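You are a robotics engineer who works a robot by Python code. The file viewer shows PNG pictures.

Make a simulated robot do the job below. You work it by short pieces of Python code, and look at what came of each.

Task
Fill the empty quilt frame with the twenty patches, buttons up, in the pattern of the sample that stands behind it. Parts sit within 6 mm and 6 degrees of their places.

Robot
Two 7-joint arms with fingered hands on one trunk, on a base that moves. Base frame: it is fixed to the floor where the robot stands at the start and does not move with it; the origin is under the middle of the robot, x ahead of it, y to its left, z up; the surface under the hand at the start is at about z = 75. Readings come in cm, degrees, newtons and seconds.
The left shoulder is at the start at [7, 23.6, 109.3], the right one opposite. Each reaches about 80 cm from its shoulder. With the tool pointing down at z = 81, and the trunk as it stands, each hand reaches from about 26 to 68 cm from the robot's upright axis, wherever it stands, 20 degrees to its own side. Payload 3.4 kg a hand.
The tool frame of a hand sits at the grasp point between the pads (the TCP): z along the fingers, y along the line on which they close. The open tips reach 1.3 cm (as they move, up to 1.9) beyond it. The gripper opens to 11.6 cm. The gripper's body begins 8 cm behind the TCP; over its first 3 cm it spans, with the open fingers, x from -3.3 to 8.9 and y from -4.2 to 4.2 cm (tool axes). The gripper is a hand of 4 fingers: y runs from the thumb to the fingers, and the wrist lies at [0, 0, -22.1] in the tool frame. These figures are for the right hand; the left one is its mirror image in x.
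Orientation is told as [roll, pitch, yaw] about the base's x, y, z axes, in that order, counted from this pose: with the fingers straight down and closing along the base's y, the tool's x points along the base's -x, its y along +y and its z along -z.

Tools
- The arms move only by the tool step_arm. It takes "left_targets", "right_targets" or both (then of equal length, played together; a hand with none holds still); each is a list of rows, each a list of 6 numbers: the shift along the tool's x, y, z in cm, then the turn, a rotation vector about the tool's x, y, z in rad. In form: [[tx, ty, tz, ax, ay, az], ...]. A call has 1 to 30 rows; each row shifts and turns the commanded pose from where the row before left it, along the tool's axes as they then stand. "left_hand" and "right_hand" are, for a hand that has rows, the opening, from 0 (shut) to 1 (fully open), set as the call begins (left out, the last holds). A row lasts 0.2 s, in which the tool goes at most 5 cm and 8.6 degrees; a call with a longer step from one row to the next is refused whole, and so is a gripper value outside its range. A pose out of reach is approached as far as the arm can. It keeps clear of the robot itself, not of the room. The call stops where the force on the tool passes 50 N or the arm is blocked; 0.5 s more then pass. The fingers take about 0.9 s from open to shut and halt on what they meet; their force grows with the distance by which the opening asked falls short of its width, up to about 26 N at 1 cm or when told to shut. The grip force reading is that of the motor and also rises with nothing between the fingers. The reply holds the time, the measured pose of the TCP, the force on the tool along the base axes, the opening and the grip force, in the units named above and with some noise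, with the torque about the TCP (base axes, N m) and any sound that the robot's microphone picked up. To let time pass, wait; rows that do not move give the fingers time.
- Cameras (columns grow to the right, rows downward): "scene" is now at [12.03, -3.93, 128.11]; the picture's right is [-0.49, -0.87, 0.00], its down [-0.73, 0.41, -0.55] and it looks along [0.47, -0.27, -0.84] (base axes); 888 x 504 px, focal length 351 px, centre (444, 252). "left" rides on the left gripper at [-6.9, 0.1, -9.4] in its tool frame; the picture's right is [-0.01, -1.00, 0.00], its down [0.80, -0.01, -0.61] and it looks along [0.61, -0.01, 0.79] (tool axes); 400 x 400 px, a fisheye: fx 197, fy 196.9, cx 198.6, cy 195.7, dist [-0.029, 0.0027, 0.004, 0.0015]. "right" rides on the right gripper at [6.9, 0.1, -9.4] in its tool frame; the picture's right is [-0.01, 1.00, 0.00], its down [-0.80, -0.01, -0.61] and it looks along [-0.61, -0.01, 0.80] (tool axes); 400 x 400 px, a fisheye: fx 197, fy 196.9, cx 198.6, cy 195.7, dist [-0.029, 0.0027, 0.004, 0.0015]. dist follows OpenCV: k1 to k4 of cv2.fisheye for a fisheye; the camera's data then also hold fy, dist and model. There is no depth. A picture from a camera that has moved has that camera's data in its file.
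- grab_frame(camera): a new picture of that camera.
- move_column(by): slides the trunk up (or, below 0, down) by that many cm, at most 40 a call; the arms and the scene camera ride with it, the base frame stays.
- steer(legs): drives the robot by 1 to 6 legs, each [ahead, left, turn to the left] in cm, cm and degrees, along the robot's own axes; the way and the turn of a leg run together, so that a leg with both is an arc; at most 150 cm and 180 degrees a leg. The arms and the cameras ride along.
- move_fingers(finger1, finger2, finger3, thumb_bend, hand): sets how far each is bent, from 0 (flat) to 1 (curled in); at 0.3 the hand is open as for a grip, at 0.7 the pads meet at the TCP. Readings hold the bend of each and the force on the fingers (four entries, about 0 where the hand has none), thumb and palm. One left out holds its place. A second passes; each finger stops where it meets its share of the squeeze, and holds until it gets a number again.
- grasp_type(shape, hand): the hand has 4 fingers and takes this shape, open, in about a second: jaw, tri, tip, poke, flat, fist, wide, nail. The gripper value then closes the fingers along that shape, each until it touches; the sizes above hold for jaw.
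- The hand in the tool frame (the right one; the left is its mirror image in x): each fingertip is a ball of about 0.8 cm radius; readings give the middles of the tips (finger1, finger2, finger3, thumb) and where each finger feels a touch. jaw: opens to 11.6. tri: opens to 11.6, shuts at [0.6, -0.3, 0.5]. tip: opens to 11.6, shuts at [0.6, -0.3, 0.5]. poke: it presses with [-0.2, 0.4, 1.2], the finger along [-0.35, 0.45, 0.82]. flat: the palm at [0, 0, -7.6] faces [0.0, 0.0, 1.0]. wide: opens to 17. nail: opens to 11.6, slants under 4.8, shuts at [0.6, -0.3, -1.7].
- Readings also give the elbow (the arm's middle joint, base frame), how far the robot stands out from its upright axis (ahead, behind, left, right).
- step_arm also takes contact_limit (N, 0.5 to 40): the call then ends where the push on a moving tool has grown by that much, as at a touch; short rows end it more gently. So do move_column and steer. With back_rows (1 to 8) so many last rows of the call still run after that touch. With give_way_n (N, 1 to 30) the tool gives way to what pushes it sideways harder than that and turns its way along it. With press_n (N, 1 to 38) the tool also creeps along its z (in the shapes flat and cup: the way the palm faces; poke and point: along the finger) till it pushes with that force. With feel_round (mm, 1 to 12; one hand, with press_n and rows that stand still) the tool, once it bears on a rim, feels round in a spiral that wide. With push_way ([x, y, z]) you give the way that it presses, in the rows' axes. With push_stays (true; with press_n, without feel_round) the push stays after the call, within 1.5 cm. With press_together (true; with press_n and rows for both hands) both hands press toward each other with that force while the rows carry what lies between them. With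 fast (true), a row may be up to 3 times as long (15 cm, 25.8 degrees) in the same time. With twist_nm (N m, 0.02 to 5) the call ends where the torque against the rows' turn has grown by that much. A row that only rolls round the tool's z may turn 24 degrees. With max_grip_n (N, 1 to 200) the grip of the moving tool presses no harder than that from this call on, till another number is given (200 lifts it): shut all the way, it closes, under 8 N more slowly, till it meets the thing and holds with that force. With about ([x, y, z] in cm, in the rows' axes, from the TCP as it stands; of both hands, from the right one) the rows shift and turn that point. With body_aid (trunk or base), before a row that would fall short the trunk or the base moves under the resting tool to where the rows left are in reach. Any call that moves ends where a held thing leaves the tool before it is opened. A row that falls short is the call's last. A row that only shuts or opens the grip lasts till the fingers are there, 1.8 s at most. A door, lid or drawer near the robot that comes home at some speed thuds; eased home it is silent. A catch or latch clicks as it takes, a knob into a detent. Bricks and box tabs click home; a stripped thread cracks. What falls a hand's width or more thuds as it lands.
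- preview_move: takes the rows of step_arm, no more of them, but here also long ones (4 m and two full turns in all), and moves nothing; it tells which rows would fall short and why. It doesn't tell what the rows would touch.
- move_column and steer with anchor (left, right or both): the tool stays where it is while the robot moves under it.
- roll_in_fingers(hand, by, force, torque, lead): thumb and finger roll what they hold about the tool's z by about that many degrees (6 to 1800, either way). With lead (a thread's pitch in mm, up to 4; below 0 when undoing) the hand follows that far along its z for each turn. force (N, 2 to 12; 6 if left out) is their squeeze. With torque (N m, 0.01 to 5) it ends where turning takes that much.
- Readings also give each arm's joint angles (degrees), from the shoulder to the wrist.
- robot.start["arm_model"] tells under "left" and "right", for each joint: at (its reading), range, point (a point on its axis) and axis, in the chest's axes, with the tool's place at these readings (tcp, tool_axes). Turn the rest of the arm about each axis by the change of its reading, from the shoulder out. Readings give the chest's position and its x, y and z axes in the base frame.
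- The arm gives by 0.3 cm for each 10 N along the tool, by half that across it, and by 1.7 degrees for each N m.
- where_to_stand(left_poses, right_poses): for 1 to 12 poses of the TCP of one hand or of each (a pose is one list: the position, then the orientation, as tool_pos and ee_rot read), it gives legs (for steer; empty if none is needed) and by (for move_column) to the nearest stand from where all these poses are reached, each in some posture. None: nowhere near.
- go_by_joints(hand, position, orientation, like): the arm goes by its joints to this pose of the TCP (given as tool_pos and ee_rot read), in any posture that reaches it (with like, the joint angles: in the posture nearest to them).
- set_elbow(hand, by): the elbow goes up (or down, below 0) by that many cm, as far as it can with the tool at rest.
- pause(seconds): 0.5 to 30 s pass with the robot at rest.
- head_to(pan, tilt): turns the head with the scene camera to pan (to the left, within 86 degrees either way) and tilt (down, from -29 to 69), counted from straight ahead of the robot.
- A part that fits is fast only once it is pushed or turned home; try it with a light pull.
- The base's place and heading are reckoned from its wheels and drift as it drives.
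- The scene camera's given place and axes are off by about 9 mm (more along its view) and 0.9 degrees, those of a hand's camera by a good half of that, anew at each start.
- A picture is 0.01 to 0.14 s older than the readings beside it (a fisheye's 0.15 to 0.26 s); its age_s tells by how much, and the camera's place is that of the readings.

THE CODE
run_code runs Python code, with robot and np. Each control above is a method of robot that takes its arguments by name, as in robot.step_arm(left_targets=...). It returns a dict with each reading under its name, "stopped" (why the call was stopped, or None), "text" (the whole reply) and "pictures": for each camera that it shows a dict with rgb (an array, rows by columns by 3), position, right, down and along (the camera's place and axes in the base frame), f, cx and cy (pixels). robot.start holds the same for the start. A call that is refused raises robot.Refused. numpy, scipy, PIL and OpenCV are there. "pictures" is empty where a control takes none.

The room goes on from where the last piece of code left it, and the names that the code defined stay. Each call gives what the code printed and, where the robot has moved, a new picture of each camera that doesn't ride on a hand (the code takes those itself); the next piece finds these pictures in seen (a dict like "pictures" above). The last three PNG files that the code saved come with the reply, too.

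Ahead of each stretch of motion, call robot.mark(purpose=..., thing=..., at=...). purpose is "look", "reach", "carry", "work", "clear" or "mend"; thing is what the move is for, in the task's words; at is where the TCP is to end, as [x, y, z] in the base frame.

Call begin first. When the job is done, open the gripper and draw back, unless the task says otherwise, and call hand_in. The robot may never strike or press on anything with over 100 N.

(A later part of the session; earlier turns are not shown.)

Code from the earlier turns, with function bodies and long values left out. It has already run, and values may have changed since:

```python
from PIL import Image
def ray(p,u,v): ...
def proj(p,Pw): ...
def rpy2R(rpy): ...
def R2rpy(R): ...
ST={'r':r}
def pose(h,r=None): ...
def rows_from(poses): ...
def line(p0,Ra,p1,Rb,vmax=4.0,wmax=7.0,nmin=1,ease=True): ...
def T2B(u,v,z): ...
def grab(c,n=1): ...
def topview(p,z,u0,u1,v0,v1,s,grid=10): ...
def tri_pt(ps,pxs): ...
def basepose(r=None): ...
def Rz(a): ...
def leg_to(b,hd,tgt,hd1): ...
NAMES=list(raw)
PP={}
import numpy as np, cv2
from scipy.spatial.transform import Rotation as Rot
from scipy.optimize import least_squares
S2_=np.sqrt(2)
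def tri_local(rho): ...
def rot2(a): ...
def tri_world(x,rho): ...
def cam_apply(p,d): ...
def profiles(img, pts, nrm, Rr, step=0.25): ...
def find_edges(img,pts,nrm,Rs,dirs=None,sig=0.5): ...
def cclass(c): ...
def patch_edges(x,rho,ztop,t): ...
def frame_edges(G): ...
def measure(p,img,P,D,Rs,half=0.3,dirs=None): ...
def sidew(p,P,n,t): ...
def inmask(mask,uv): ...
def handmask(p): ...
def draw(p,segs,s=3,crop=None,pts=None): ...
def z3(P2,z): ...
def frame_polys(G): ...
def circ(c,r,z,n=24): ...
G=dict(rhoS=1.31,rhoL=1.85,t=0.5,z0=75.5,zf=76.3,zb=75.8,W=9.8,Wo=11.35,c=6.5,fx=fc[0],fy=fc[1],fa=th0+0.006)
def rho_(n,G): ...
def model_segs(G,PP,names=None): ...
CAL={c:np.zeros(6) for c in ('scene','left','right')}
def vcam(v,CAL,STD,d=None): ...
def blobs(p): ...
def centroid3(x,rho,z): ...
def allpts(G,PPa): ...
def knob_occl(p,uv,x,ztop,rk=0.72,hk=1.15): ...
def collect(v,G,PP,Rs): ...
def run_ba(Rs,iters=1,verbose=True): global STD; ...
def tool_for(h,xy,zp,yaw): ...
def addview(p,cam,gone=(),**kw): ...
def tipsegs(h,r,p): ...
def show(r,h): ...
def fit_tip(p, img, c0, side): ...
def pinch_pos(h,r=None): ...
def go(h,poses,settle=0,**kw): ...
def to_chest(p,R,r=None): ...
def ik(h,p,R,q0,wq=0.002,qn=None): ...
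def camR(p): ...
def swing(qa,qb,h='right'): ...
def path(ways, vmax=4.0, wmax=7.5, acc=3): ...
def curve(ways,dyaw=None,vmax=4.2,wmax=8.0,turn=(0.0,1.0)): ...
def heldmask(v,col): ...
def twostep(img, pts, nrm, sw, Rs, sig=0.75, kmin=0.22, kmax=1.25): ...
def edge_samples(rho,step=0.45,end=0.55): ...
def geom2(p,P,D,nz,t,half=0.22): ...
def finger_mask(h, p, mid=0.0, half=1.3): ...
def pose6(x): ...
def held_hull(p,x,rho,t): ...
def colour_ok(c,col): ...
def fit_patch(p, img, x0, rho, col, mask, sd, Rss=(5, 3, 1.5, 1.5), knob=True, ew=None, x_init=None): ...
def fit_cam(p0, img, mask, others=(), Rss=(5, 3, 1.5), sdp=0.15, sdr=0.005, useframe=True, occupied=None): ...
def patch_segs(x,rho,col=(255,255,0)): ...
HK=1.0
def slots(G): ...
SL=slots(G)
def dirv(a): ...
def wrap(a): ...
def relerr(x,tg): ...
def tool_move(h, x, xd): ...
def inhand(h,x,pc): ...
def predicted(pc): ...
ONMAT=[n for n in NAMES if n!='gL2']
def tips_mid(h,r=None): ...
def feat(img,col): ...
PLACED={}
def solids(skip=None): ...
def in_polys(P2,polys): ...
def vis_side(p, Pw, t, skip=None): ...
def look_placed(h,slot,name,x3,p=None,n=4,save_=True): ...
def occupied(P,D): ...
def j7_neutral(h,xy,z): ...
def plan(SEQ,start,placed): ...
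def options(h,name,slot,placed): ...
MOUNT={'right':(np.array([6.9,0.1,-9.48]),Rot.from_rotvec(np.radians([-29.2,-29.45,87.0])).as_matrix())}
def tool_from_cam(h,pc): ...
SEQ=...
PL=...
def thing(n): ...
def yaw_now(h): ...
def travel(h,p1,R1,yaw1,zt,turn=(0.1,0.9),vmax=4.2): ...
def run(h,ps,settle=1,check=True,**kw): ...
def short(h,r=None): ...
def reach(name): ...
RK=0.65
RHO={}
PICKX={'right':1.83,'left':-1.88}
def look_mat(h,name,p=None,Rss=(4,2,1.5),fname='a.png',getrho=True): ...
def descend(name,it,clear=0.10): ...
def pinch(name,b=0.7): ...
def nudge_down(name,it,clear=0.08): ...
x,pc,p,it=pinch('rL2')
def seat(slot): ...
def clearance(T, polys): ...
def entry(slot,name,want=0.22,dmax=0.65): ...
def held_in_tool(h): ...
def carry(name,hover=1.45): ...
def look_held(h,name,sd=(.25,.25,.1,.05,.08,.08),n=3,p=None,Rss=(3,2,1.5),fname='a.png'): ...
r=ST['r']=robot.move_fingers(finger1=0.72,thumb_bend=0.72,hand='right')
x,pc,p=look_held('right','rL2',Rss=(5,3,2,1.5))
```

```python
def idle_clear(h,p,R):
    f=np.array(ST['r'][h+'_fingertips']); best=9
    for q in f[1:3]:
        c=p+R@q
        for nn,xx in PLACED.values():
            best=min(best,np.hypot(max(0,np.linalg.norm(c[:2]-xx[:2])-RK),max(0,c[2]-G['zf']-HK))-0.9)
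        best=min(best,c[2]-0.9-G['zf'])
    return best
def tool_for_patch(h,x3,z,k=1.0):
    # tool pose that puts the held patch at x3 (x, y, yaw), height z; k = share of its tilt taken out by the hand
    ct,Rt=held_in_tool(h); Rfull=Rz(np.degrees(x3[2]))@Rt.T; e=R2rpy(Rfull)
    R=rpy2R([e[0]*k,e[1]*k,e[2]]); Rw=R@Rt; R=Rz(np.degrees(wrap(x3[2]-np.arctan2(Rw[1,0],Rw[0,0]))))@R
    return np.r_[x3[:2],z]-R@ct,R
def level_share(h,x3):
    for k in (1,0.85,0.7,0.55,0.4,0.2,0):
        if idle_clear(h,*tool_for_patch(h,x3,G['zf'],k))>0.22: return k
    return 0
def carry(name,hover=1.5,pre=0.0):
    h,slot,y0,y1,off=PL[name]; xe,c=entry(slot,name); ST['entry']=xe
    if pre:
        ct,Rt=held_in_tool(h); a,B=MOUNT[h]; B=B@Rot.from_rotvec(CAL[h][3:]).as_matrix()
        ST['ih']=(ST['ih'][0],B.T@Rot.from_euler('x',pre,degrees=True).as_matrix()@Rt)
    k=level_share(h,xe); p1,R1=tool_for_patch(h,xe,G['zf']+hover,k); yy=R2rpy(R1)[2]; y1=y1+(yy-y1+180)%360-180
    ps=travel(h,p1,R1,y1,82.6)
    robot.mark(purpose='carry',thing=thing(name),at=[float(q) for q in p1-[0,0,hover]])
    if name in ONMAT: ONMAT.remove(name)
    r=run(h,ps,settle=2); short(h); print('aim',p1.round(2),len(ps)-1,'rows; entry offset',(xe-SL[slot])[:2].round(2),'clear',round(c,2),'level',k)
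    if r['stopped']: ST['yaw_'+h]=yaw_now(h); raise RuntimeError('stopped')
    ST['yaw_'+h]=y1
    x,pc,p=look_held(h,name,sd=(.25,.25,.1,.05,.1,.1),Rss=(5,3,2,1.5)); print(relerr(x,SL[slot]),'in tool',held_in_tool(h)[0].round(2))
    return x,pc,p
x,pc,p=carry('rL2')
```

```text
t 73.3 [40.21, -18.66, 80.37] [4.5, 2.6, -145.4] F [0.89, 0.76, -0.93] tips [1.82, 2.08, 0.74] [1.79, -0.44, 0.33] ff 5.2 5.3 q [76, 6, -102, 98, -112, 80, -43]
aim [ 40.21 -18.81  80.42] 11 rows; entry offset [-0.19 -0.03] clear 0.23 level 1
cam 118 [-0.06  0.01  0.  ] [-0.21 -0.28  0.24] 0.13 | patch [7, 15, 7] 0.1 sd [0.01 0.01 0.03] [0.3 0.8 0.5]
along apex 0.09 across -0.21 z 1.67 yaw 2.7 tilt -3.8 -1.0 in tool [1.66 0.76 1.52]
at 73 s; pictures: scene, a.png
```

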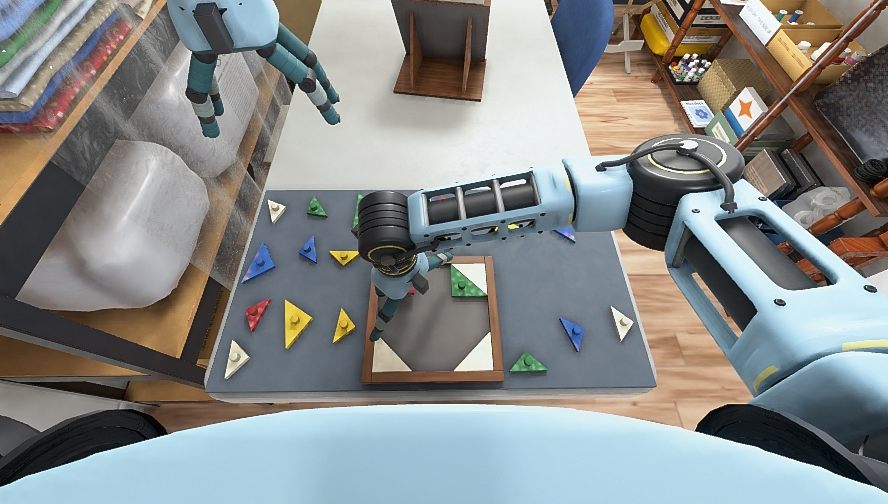

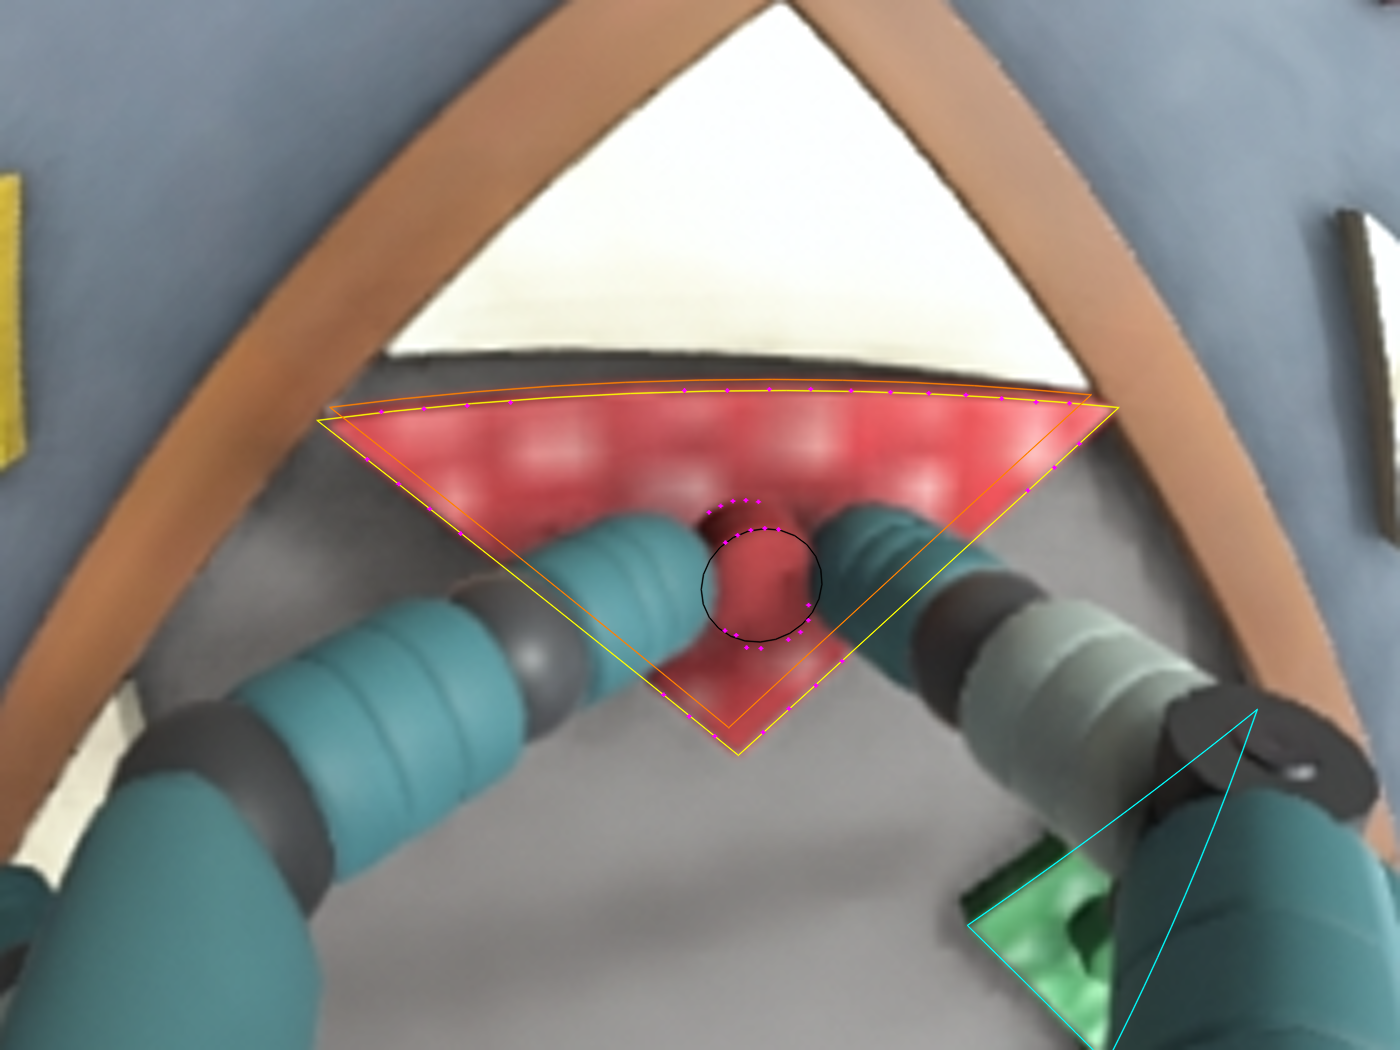

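```python
def cur_tool(h,x):
    # the tool's pose as the camera sees it, from the held patch's pose x
    ct,Rt=held_in_tool(h); c,Rm=pose6(x); R=Rm@Rt.T; return c-R@ct,R
def rel_path(h,x,ways,ns):
    ps=[cur_tool(h,x)]
    for w,n in zip(ways,ns): ps+=line(*ps[-1],*w,vmax=2,wmax=6,nmin=n,ease=False)[1:]
    return ps
def lower(name,x,slide=True,zend=0.1,limit=4):
    h,slot=PL[name][:2]; xe=ST['entry']; xs=seat(slot); k=level_share(h,xe); zf=G['zf']
    ways=[tool_for_patch(h,xe,zf+0.95,k),tool_for_patch(h,xe,zf+zend+0.08,k)]; ns=[2,2]
    if slide: ways+=[tool_for_patch(h,xs,zf+zend,k)]; ns+=[2]
    ps=rel_path(h,x,ways,ns)
    r=run(h,ps,settle=2,check=False,contact_limit=limit); short(h)
    x,pc,p=look_held(h,name); print(relerr(x,SL[slot]),'| from seat:',relerr(x,xs),'level',k)
    return x,pc,p
def adjust(name,x,xs=None,zend=0.08,extra=(0,0),n=2):
    h,slot=PL[name][:2]; xs=seat(slot) if xs is None else xs
    xd=np.r_[xs[:2]+rot2(xs[2])@np.array(extra,float),G['zf']+zend,xs[2],x[4],x[5]]; t,R=cur_tool(h,x); c,Rm=pose6(x); cd,Rd=pose6(xd); Q=Rd@Rm.T
    r=run(h,line(t,R,cd+Q@(t-c),Q@R,nmin=n,ease=False),settle=2,check=False); short(h)
    x,pc,p=look_held(h,name); print(relerr(x,SL[slot]),'| from seat:',relerr(x,xs))
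    return x,pc,p
x,pc,p=lower('rL2',x)
```

```text
t 75.1 [40.43, -18.65, 78.75] [7.1, 3.1, -148.3] F [-2.1, -0.42, 1.7] tips [1.82, 2.08, 0.74] [1.79, -0.44, 0.33] ff 4.2 6.1 q [75, 4, -104, 96, -114, 80, -39]
cam 89 [-0.12  0.07  0.14] [-0.05  0.07  0.04] 0.13 | patch [7, 18, 6] 0.18 sd [0.02 0.02 0.04] [0.3 1.  0.6]
along apex -0.00 across 0.07 z -0.11 yaw 0.1 tilt 0.3 0.3 | from seat: along apex 0.06 across 0.07 z -0.11 yaw 0.1 tilt 0.3 0.3 level 0.85
at 75 s; pictures: scene, a.png
```

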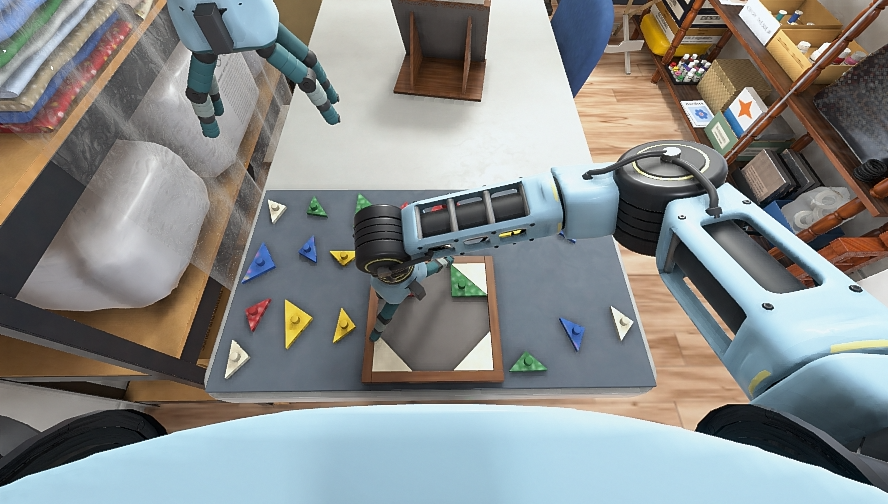

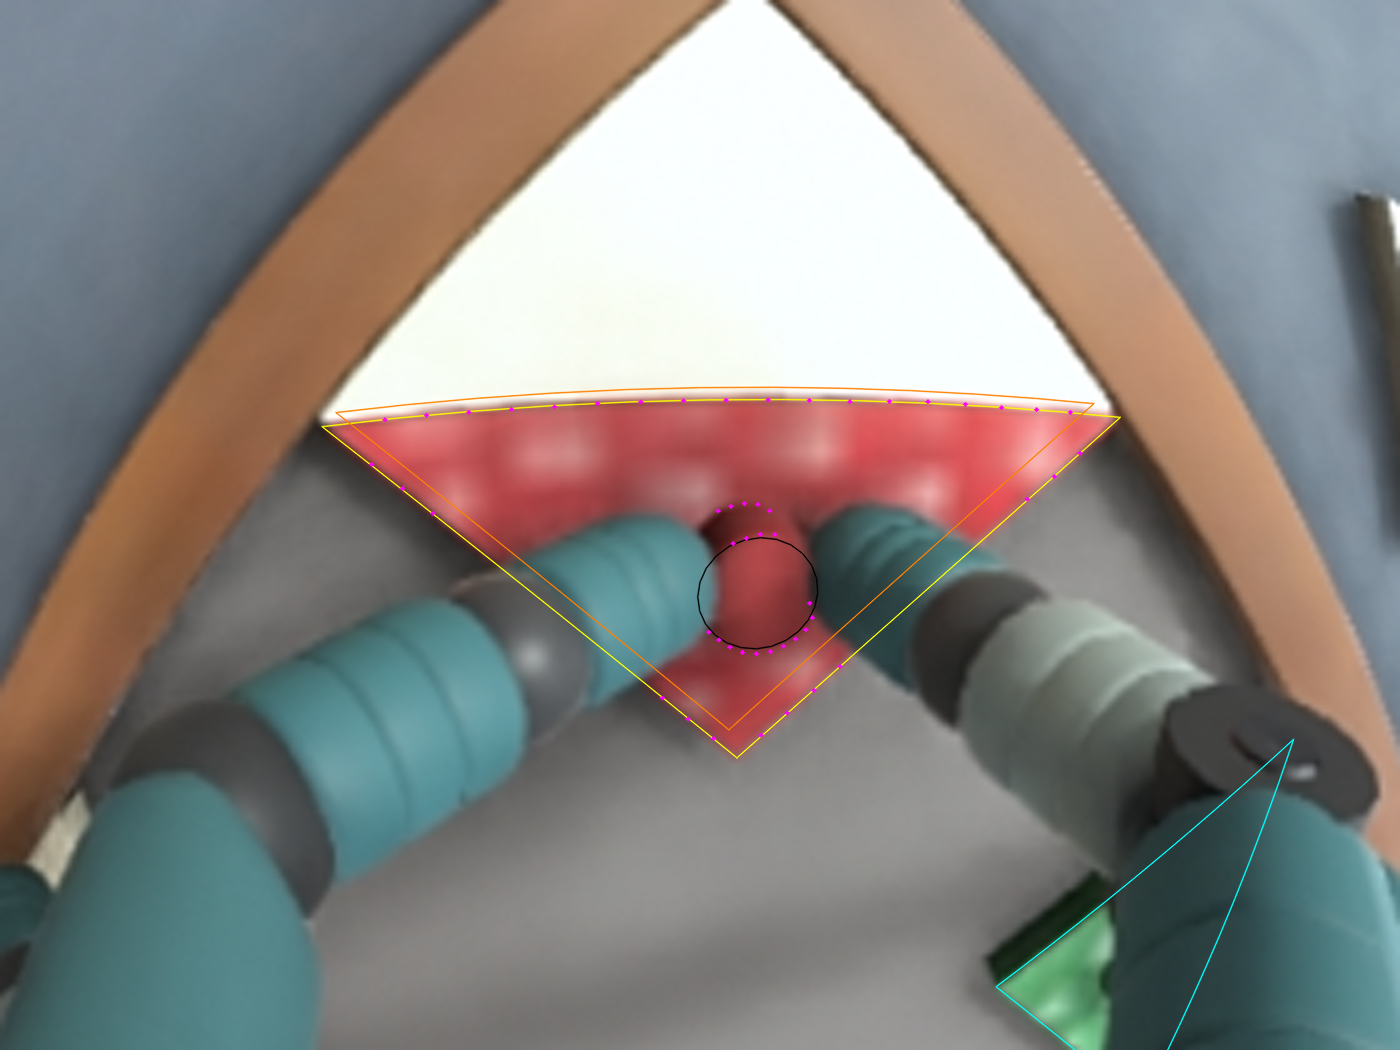

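```python
robot.mark(purpose='clear',thing='large red patch',at=[float(q) for q in pose('right')[0]+[0,0,5]])
r=ST['r']=robot.move_fingers(finger1=0.575,thumb_bend=0.62,hand='right'); short('right')
PLACED['rC']=('rL2',x[[0,1,3]].copy())
x,pc,p=look_placed('right','rC','rL2',x[[0,1,3]]); print(relerr(x,SL['rC']))
ST['yaw_right']=yaw_now('right')
p0,Ra=pose('right'); Rb=rpy2R([0,8,ST['yaw_right']-4])
ps=[(p0+[0,0,z],Ra@Rot.from_rotvec(Rot.from_matrix(Ra.T@Rb).as_rotvec()*a).as_matrix()) for z,a in ((0,0),(0.9,0),(2.8,0.3),(5,0.75),(6,1))]
run('right',ps,settle=0,check=False); ST['yaw_right']=yaw_now('right')
r=ST['r']=robot.move_fingers(finger1=0,thumb_bend=0,finger2=0.6,finger3=0.6,hand='right'); show(r,'right')
# far pair from here on
PAIR={'right':(1,2),'left':(1,2)}; IDLE=(0,3); PITCH={'right':12.0,'left':-12.0}
PINCH={'right':np.array([-1.92,0.0,0.5]),'left':np.array([1.9,0,0.45])}
def tool_for(h,xy,zp,yaw):
    R=rpy2R([0,PITCH[h],yaw]); return np.r_[xy[:2],zp]-R@PINCH[h],R
SEQ=SEQ[1:]
def tips_mid(h,r=None):
    r=r or ST['r']; f=np.array(r[h+'_fingertips']); sg=1 if h=='right' else -1
    return sg*(f[1,1]+f[2,1])/2,(f[1,1]-f[2,1])/2
def options(h,name,slot,placed):
    a=np.degrees(PP[name][2]); b=np.degrees(SL[slot][2]); n0,qa,ea=j7_neutral(h,PP[name],77.6); n1,qb,eb=j7_neutral(h,SL[slot],78.4); out=[]
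    kn=np.array([SL[s][:2] for s in placed]); fc=np.array([G['fx'],G['fy']]); sh=np.array(ST['r']['chest position'])+Rz(-14.5)@np.array([6.74,23.6*(1 if h=='left' else -1),0])
    for off in range(-170,181,10):
        for k in (-2,-1,0,1):
            y0=a+off+(180 if h=='left' else 0)+360*k
            for m in (-2,-1,0,1,2):
                y1=b+off+(180 if h=='left' else 0)+360*m
                if abs(y0-n0)>152 or abs(y1-n1)>152 or abs(y1-y0)>215: continue
                ok=True; sx=PINCH[h][0]
                p,R=tool_for(h,PP[name],77.6,y0); dw=np.linalg.norm(p-22.1*R[:,2]-sh)
                if not 19.8<dw<56.8: ok=False
                for sg in (1,-1):
                    if np.abs(rot2(G['fa']).T@((p+R@[sx,sg*2.4,0.5])[:2]-fc)).max()<G['Wo']+1.5: ok=False
                p,R=tool_for(h,SL[slot],78.4,y1)
                d=min(np.linalg.norm(kn-(p+R@[sx,sg*w,0.5])[:2],axis=1).min() for sg in (1,-1) for w in (1.5,2.0,2.4))
                if ok and d>1.8: out.append((y0,y1,off,2.5*np.interp(abs(off),[0,20,90,180],[0,25,70,130])+max(0,abs(y0-n0)-125)+max(0,abs(y1-n1)-125)+40*max(0,2.2-d),d))
    return out,(round(n0),round(n1),float(round(ea,2)),float(round(eb,2)),float(qa[3].round()),float(qb[3].round()))
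def j7_neutral(h,xy,z):
    y=150 if h=='right' else 0; R=rpy2R([0,0,y]); q,e=ik(h,np.r_[xy[:2],z+0.5],R,[85,30,-100,100,-100,80,0],wq=0.001)
    return (y+q[6] if h=='right' else y-q[6]),q,e
PL=plan(SEQ,{'right':207,'left':-5},['gC','rC'])
```

```text
t 76.6 [40.41, -18.8, 79.15] [6.9, 3.4, -148.2] F [-0.33, -1.15, 3.84] tips [1.86, 2.57, 0.65] [1.89, -1.99, 0.62] ff 0.0 9.9 q [75, 5, -104, 96, -114, 80, -39]
cam 100 [ 0.22 -0.09  0.21] [-0.09  0.01  0.17] 0.15 | patch [5, 10, 7] 0.42
along apex 0.08 across -0.00 z -0.01 yaw -0.6 tilt 0.1 0.1
t: 79.7; right_tool_pos: [40.7, -18.69, 84.67]; right_ee_rot: [0.3, 7.5, -152.1]; right_ft_force: [-0.3, -0.1, 0.0]; right_mean force: [0.07, 0.0, 0.02]; right_ft_torque: [0.02, 0.01, -0.01]; right_finger_gap: 10.86; right_gripper_force: 0.1; right_shape: fingers; right_bend: [0.39, 0.29, 0.29, 0.34]; right_finger forces: [0.0, 0.0, 0.0, 0.0, 0.0, 0.0]; right_fingertips: [[1.83, 5.46, 0.39], [-1.87, 6.66, 0.4], [-1.93, -6.74, 0.48], [1.9, -7.04, 0.02]]; right_joint angles: [78.1, 12.4, -97.3, 105.4, -110.2, 79.4, -37.2]; right_elbow: [29.88, -49.18, 110.71]; robot x, y, heading: [3.77, -15.35, -14.5]; chest position: [4.31, -14.9, 116.78]
yL1 yC (127, 177, 0.0, 0.0, 78.0, 124.0) 15
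bL1 bC (112, 181, 0.0, 0.0, 78.0, 106.0) 23
wS4 wT (122, 155, 0.0, 0.0, 127.0, 90.0) 18
gS2 gs (170, 158, 0.0, 0.0, 140.0, 97.0) 9
rL1 rE (114, 162, 0.0, 0.0, 31.0, 95.0) 6
wS2 wR (139, 166, 0.0, 0.0, 68.0, 119.0) 23
bS2 bs (144, 183, 0.0, 0.0, 134.0, 114.0) 20
right yL1 yC [202.2 100.7  70.  142.9   8.4]
right bL1 bC [257.  250.7 -50.  130.2   8.1]
right wS4 wT [257.8 165.7   0.   10.7   4.3]
right gS2 gs [ 87.  175.7 100.  199.1   2. ]
right rL1 rE [142.2 260.7 140.  273.6   1.8]
right wS2 wR [ 207.4  315.7 -120.   250.1    4.2]
right bS2 bs [274.7 255.7   0.    6.    3.3]
wS1 wB (58, -35, 0.0, 0.0, 59.0, 123.0) 10
yL2 yE (11, -29, 0.0, 0.0, 130.0, 116.0) 12
wS3 wL (28, -13, 0.0, 0.0, 137.0, 121.0) 27
rS2 rs (29, -12, 0.0, 0.0, 124.0, 116.0) 7
bL2 bE (39, -19, 0.0, 0.0, 101.0, 120.0) 9
yS2 ys (-7, -24, 0.0, 0.0, 130.0, 102.0) 10
gL1 gE (35, -18, 0.0, 0.0, 62.0, 98.0) 4
yS1 yM (16, -23, 0.0, 0.0, 100.0, 113.0) 16
bS1 bM (29, -19, 0.0, 0.0, 97.0, 113.0) 9
rS1 rM (28, -16, 0.0, 0.0, 58.0, 107.0) 5
gS1 gM (46, -20, 0.0, 0.0, 64.0, 107.0) 2
left wS1 wB [  7.2  75.7 -90.  186.    1.9]
left yL2 yE [ 88.4 120.7   0.   25.1   2.8]
left wS3 wL [80.6 75.7  0.   0.   4.4]
left rS2 rs [-120.4  -14.3    0.    34.5    1.9]
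left bL2 bE [63.8 30.7  0.   0.   2.8]
left yS2 ys [ 30.  125.7 -40.  119.6   3. ]
left gL1 gE [ -85.5   50.7 -160.   301.1    2. ]
left yS1 yM [  45.4 -134.3   60.   126.8    2.7]
left bS1 bM [-89.8  75.7   0.   10.2   1.9]
left rS1 rM [-99.1 -14.3   0.   12.4   1.9]
left gS1 gM [ -69.6 -104.3    0.    10.2    1.9]
at 80 s; pictures: scene, a.png
```

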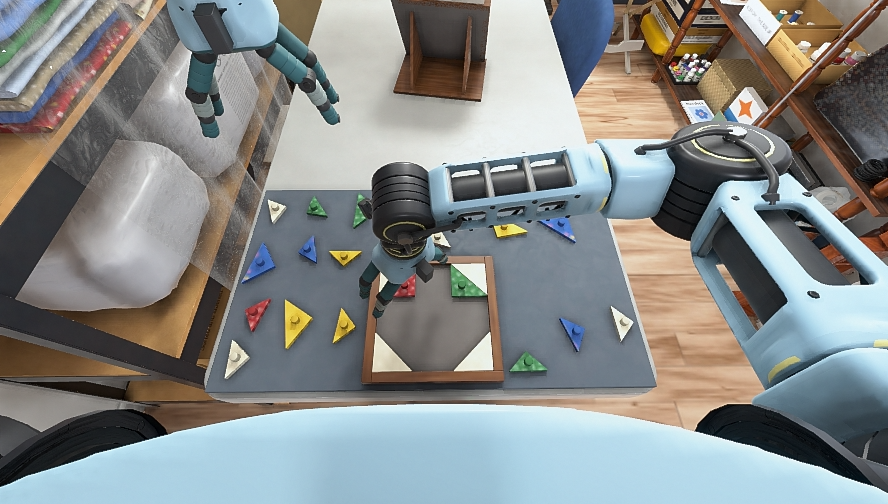

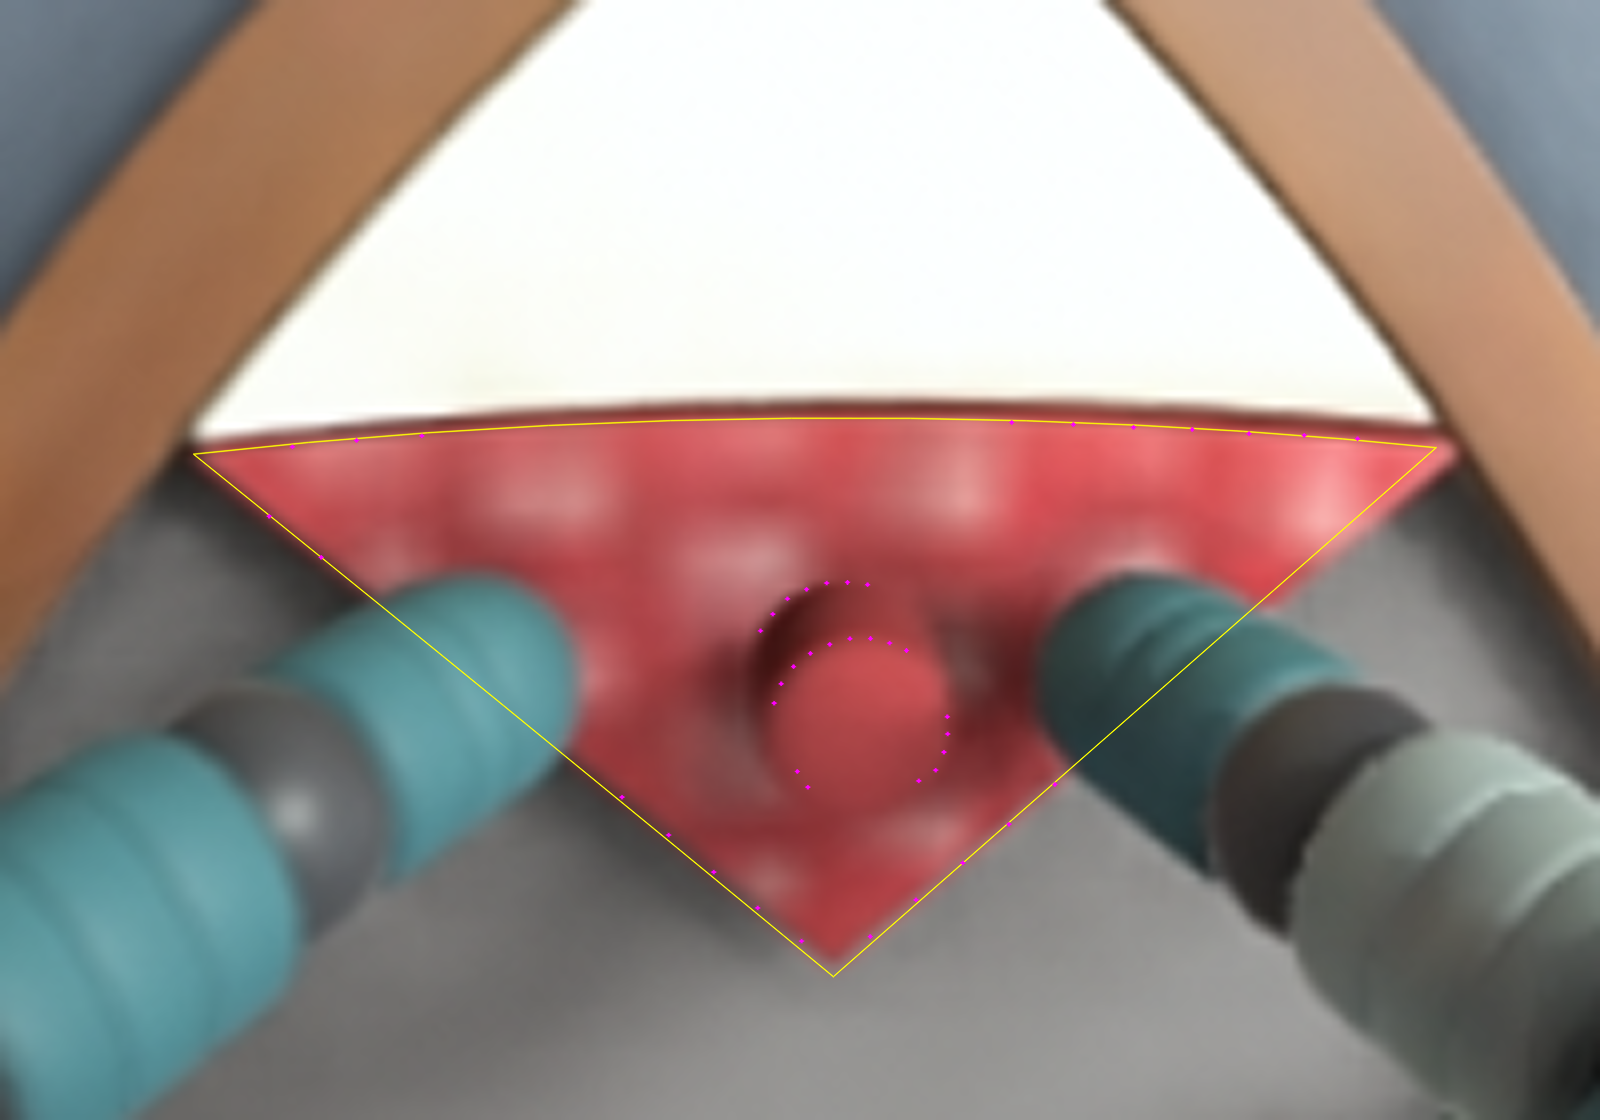

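```python
def short(h,r=None):
    r=r or ST['r']; f=r[h+'_fingertips']
    print('t',r['t'],r[h+'_tool_pos'],r[h+'_ee_rot'],'F',r.get(h+'_mean force',r[h+'_ft_force']),'tips',f[1],f[2],'ff',r[h+'_finger forces'][1:3],'q',np.round(r[h+'_joint angles']).astype(int).tolist(),*[l for l in r['text'].split('\n') if 'sound' in l or 'heard' in l])
def reach0(name,hov=2.3):
    h,slot,y0,y1,off=PL[name]; zt=G['z0']+G['t']
    p1,R1=tool_for(h,PP[name],zt+hov,y0)
    ps=travel(h,p1,R1,y0,82.0)
    robot.mark(purpose='reach',thing=thing(name),at=[float(q) for q in p1-[0,0,hov-1.1]])
    r=run(h,ps,settle=2); ST['yaw_'+h]=y0; short(h); print('aim',p1.round(2),len(ps)-1,'rows')
reach0('yL1',3.0); show(ST['r'],'right')
R30=grab('right',3); pc=cam_apply(R30,CAL['right'])
Image.fromarray(draw(pc,model_segs(G,PP,ONMAT)+tipsegs('right',ST['r'],pc),4,(0,0,400,320))).save('a.png')
```

```text
t 82.4 [52.03, -40.18, 80.41] [-0.3, 12.0, -157.5] F [0.22, -0.09, -0.16] tips [-1.91, 3.45, 0.83] [-1.92, -3.43, 0.95] ff [0.0, 0.0] q [75, 36, -96, 89, -106, 64, -71]
aim [ 52.15 -40.2   80.53] 8 rows
t: 82.4; right_tool_pos: [52.03, -40.18, 80.41]; right_ee_rot: [-0.3, 12.0, -157.5]; right_ft_force: [0.1, 0.0, 0.0]; right_mean force: [0.22, -0.09, -0.16]; right_ft_torque: [0.0, -0.01, 0.0]; right_finger_gap: 16.35; right_gripper_force: 0.0; right_shape: fingers; right_bend: [0.06, 0.51, 0.52, 0.1]; right_finger forces: [0.1, 0.0, 0.0, 0.0, 0.0, 0.1]; right_fingertips: [[1.88, 8.72, -0.81], [-1.91, 3.45, 0.83], [-1.92, -3.43, 0.95], [1.93, -9.09, -1.11]]; right_joint angles: [75.4, 36.5, -95.9, 89.3, -105.9, 63.9, -70.8]; right_elbow: [23.32, -58.95, 110.61]; right joints allow a turn about the tool's z of: [250.0, -100.0]; robot x, y, heading: [3.77, -15.36, -14.5]; chest position: [4.2, -14.98, 116.83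]
at 82 s; pictures: scene, a.png
```

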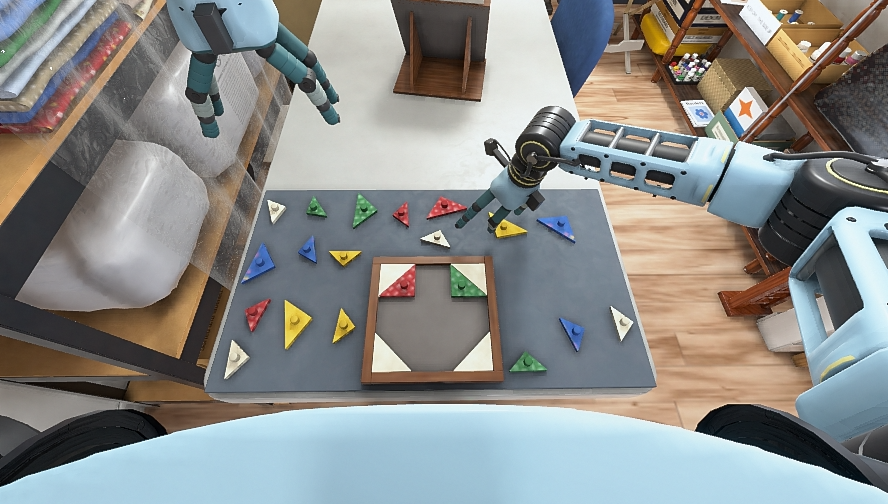

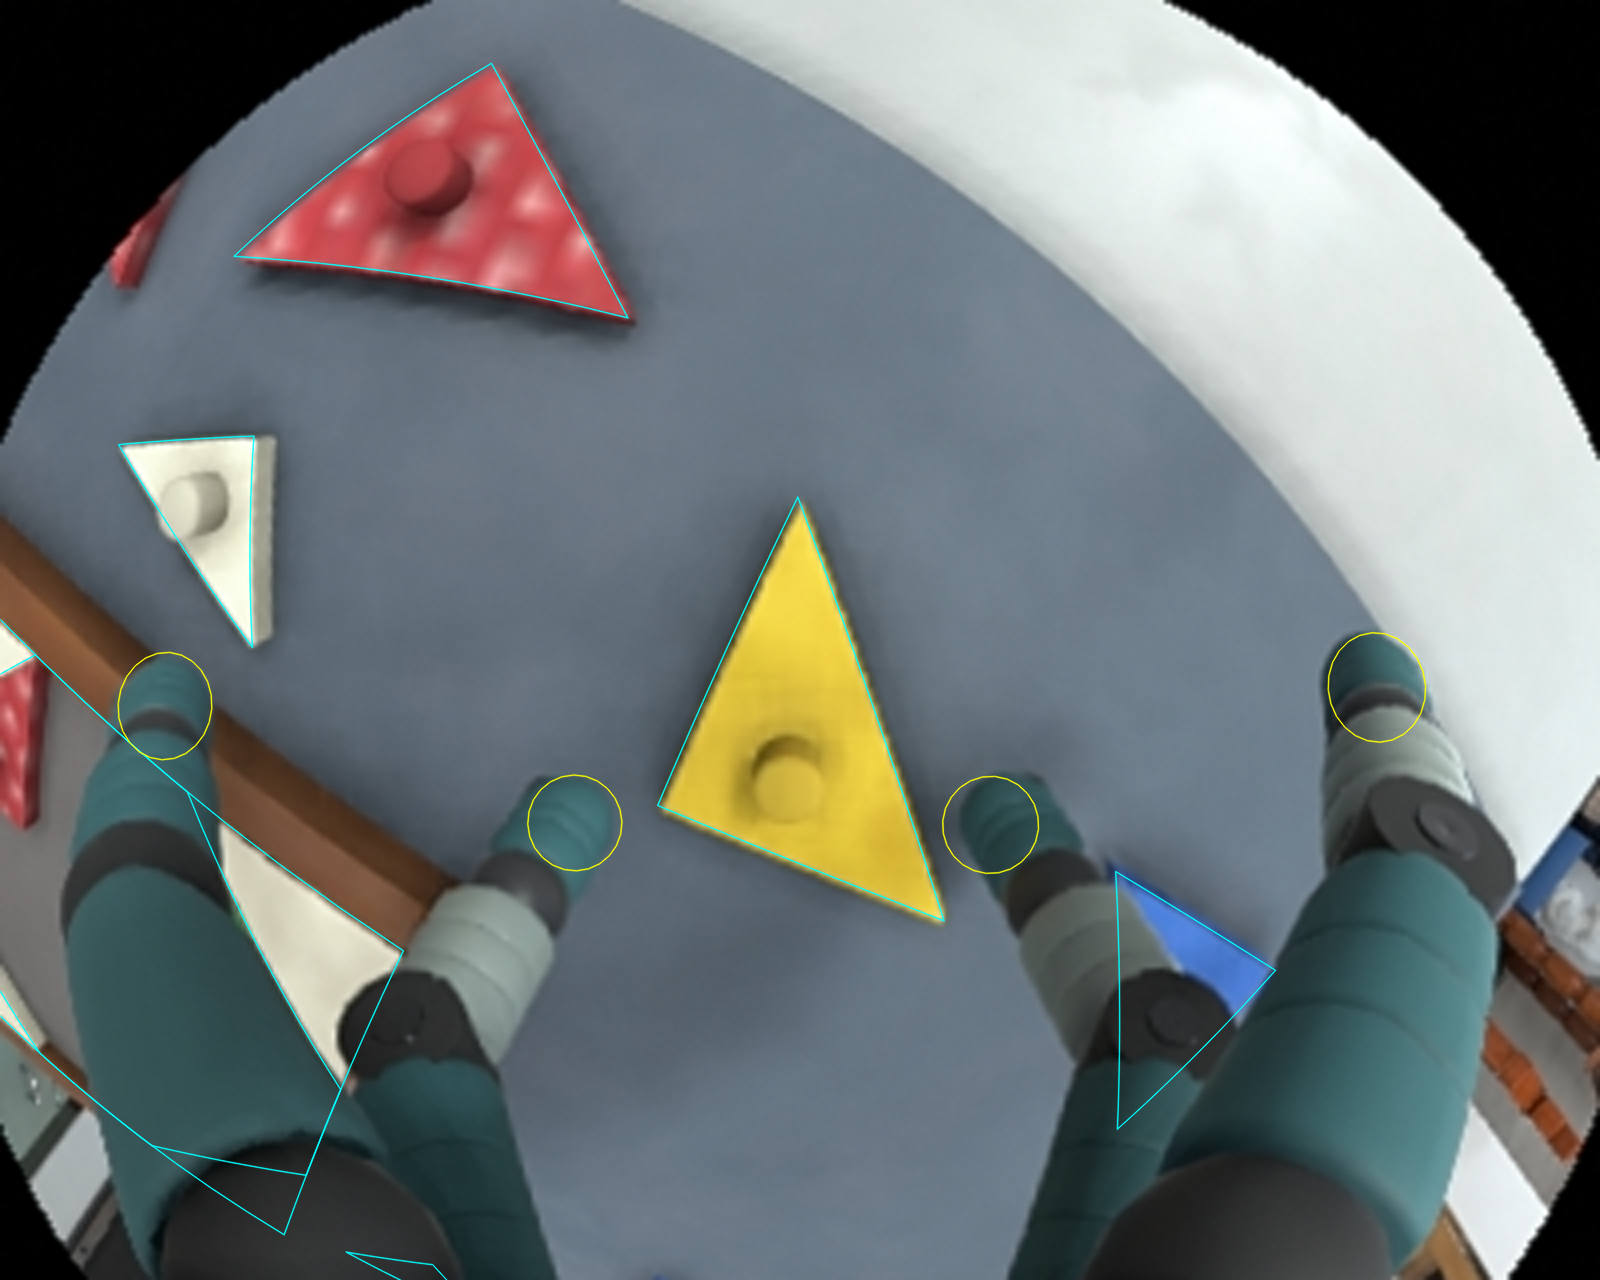

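```python
r=ST['r']=robot.pause(seconds=0.8); show(r,'right')
def finger_mask(h,p,mid=0.0,half=1.3):
    m=np.zeros((400,400),np.uint8); cx=198.0+mid*15.3; dy=0
    for sg in (-1,1):
        tx=cx+sg*half*15.5; f=lambda x:197+sg*x; k=(half-1.3)/2.1
        for a,b,rad in (((tx,209),(tx+sg*(19-8*k),224),14),((tx+sg*(19-8*k),226),(f(60+25*k),245),21),((f(70+22*k),256),(f(85+22*k),330),24),
                        ((f(150),172),(f(153),200),17),((f(155),205),(f(160),225),26),((f(155),230),(f(135),310),36)):
            cv2.line(m,(int(a[0]),int(a[1])),(int(b[0]),int(b[1])),1,2*int(rad))
    m[325:]=1
    return m
R30=grab('right',3); img=R30['rgb'].astype(np.float32); fm=finger_mask('right',R30,*tips_mid('right'))
ONMAT=[n for n in NAMES if n not in ('gL2','rL2')]
pc,ic=fit_cam(cam_apply(R30,CAL['right']),img,fm,ONMAT,occupied=occupied); print(ic['n'],ic['d'].round(3),ic['med'])
t,R=tool_from_cam('right',pc); ms=[]
for i,side in ((1,1),(2,-1)):
    f=np.array(r['right_fingertips'][i]); xx,m,e=fit_tip(pc,img,t+R@f,side); dt=R.T@ray(pc,*xx[:2]); o=R.T@(pc['position']-t); print(f,(o+dt*(f[2]-o[2])/dt[2]).round(2),xx.round(1),round(e,2)); ms.append(m)
q=dict(pc); q['rgb']=(R30['rgb']*(1-0.4*fm[...,None])).astype(np.uint8); Image.fromarray(draw(q,[],3,pts=np.vstack(ms+[ic['m']]))).save('a.png')
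```

```text
t: 83.2; right_tool_pos: [52.03, -40.17, 80.42]; right_ee_rot: [-0.3, 12.0, -157.5]; right_ft_force: [0.2, -0.6, 1.0]; right_mean force: [0.4, -0.02, -0.03]; right_ft_torque: [0.02, -0.01, -0.03]; right_finger_gap: 16.88; right_gripper_force: 0.1; right_shape: fingers; right_bend: [0.0, 0.56, 0.56, 0.1]; right_finger forces: [0.0, 0.0, 0.0, 0.0, 0.0, 0.1]; right_fingertips: [[1.9, 9.3, -1.19], [-1.91, 2.66, 0.66], [-1.96, -2.66, 0.71], [1.93, -9.09, -1.11]]; right_joint angles: [75.4, 36.5, -95.9, 89.3, -105.9, 63.9, -70.7]; right_elbow: [23.32, -58.95, 110.61]; robot x, y, heading: [3.77, -15.36, -14.5]; chest position: [4.19, -14.98, 116.83]
71 [-0.037 -0.08  -0.02   0.002 -0.002 -0.001] 0.10302605104411208
[-1.91  2.66  0.66] [-1.83  2.85  0.66] [240.2 206.6  11.7] 0.14
[-1.96 -2.66  0.71] [-1.44 -2.2   0.71] [160.8 201.8   4.9] 0.15
at 83 s; pictures: scene, a.png
```

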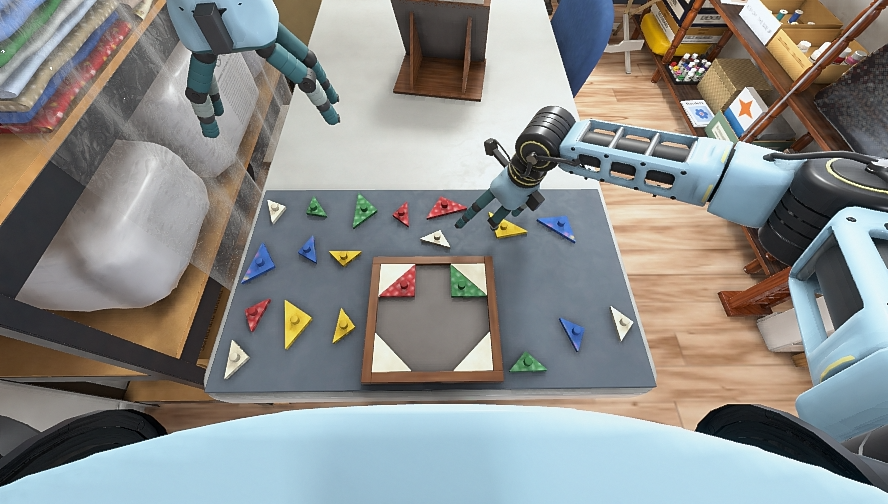

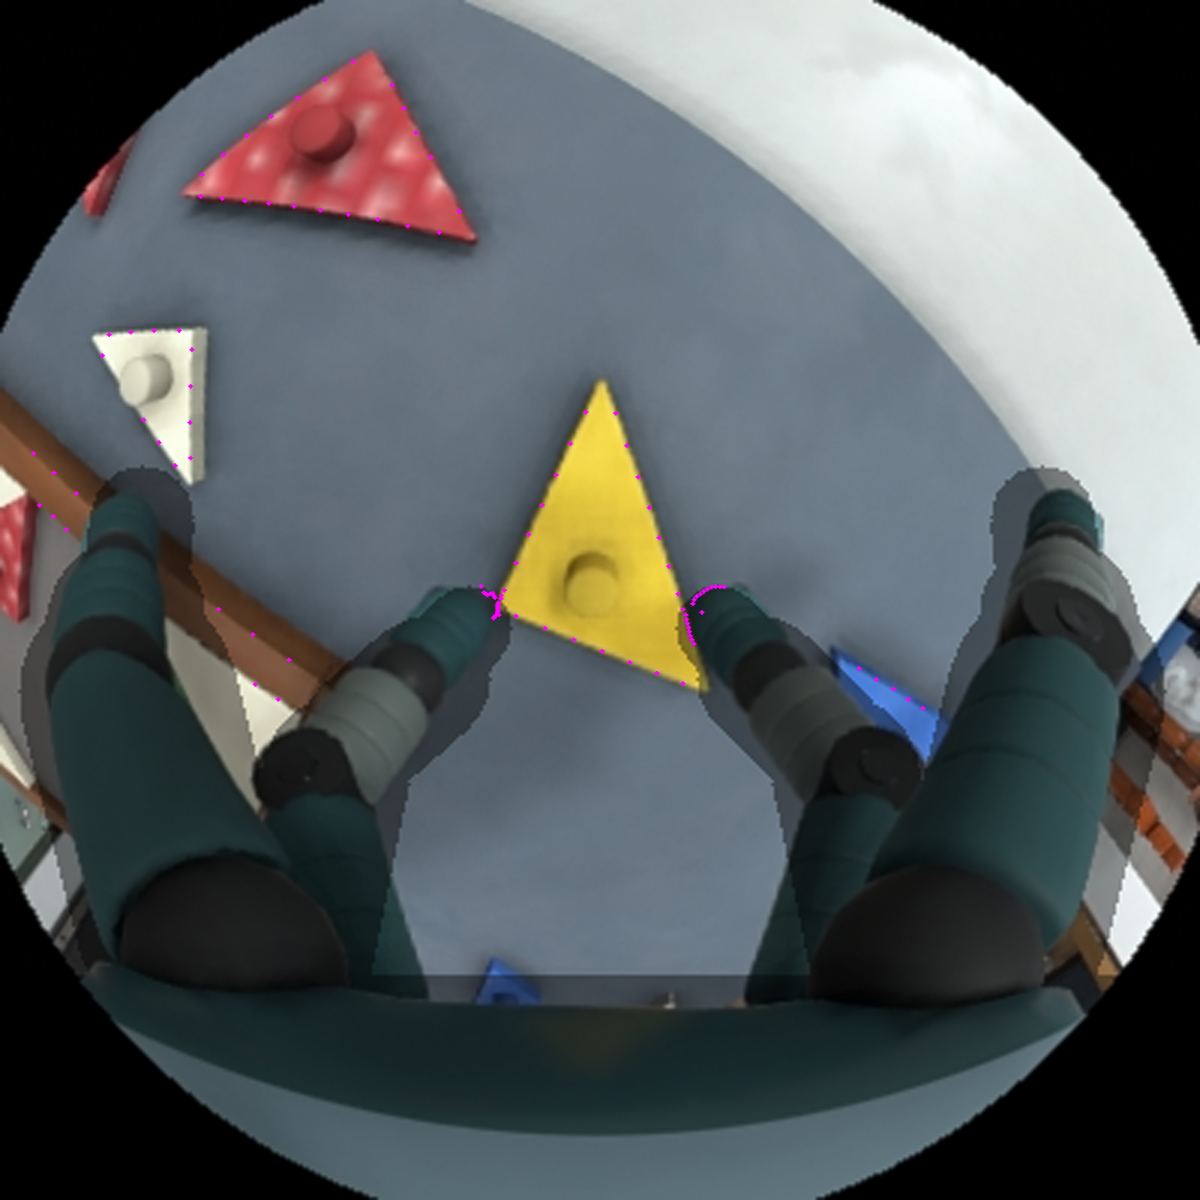

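```python
PINCH['right']=np.array([-1.88,0.0,0.5])
def pinch_off(h,pc,x):
    t,R=tool_from_cam(h,pc); f=np.array(ST['r'][h+'_fingertips']); q=PINCH[h].copy(); q[1]+=(f[1,1]+f[2,1])/2
    return x[:3]-(t+R@q),R
def look_mat(h,name,p=None,Rss=(4,2,1.5),fname='a.png',getrho=True):
    p=p or grab(h,3); img=p['rgb'].astype(np.float32); rho=RHO.get(name,G['rho'+name[1]]); fm=finger_mask(h,p,*tips_mid(h))
    pc,ic=fit_cam(cam_apply(p,CAL[h]),img,fm,[n for n in ONMAT if n!=name],occupied=occupied); zt=G['z0']+G['t']
    x,ih=fit_patch(pc,img,np.r_[PP[name][:2],zt,PP[name][2],0,0],rho,name[0],fm,[.3,.3,.03,.04,.004,.004],Rss=Rss)
    if getrho and min(ih['per'])>=3:
        Pl,m,nn,w,k=ih['raw']
        def res(q):
            P=Pl.copy(); P[:k,:2]*=q[3]; c,Rm=pose6(np.r_[q[:2],zt,q[2],0,0]); return ((proj(pc,P@Rm.T+c)[0]-m)*nn).sum(1)*w
        s=least_squares(res,np.r_[x[:2],x[3],1],loss='soft_l1',f_scale=0.2); x=np.r_[s.x[:2],zt,s.x[2],0,0]
        RHO[name]=rho=float(np.clip(rho*s.x[3],G['rho'+name[1]]-0.03,G['rho'+name[1]]+0.03))
    d,R=pinch_off(h,pc,x); it=Rz(-R2rpy(R)[2])@d
    print('cam',ic['n'],ic['d'][:3].round(2),round(ic['med'],2),'| patch',ih['per'],round(ih['med'],2),'moved',(x[:2]-PP[name][:2]).round(2),round(np.degrees(wrap(x[3]-PP[name][2])),1),'rho',round(rho,3),'| from pinch',it.round(2))
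    if fname: Image.fromarray(draw(pc,patch_segs(x,rho)[:1],5,(90,105,310,275),pts=ih['m'])).save(fname)
    PP[name]=x[[0,1,3]].copy(); inhand(h,x,pc); ST['it']=it; ST['fitok']=ih['n']>=8 and ih['med']<0.45
    return x,pc,p,d
GRIPZ=1.07
def descend(name,d):
    h=PL[name][0]; p0,Ra=pose(h); d=d+[0,0,GRIPZ]
    prof=((0,0),(0.6,0.35),(0.95,0.72),(1,0.93),(1,1)) if abs(d[2])>0.5 else ((0,0),(1,1))
    r=run(h,[(p0+d*[a,a,b],Ra) for a,b in prof],settle=1,check=False); short(h)
    return look_mat(h,name,Rss=(2,1.5),getrho=False)
def pinch(name,b=0.72):
    h=PL[name][0]
    r=ST['r']=robot.move_fingers(finger2=b,finger3=b,hand=h); short(h)
    return look_mat(h,name,Rss=(5,3,1.5),getrho=False)
def centred(): it=ST['it']; return ST['fitok'] and abs(it[0])<0.16 and abs(it[1])<0.3 and -0.1<it[2]+GRIPZ<0.11
x,pc,p,d=look_mat('right','yL1',p=R30)
x,pc,p,d=descend('yL1',d)
if centred(): x,pc,p,d=pinch('yL1'); show(ST['r'],'right')
```

```text
cam 50 [-0.04 -0.06 -0.03] 0.15 | patch [12, 12, 12] 0.09 moved [-0.02 -0.01] -0.2 rho 1.908 | from pinch [ 0.06  0.05 -2.92]
t 84.5 [52.05, -40.24, 78.73] [-0.3, 12.0, -157.6] F [-0.6, -0.1, 0.4] tips [-1.97, 2.28, 0.53] [-1.9, -2.34, 0.5] ff [0.0, 0.0] q [74, 35, -97, 87, -107, 62, -71]
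cam 33 [-0.05 -0.03  0.03] 0.15 | patch [10, 10, 9] 0.16 moved [-0.01 -0.03] 0.1 rho 1.908 | from pinch [ 0.11  0.12 -1.21]
at 84 s; pictures: scene, a.png
```

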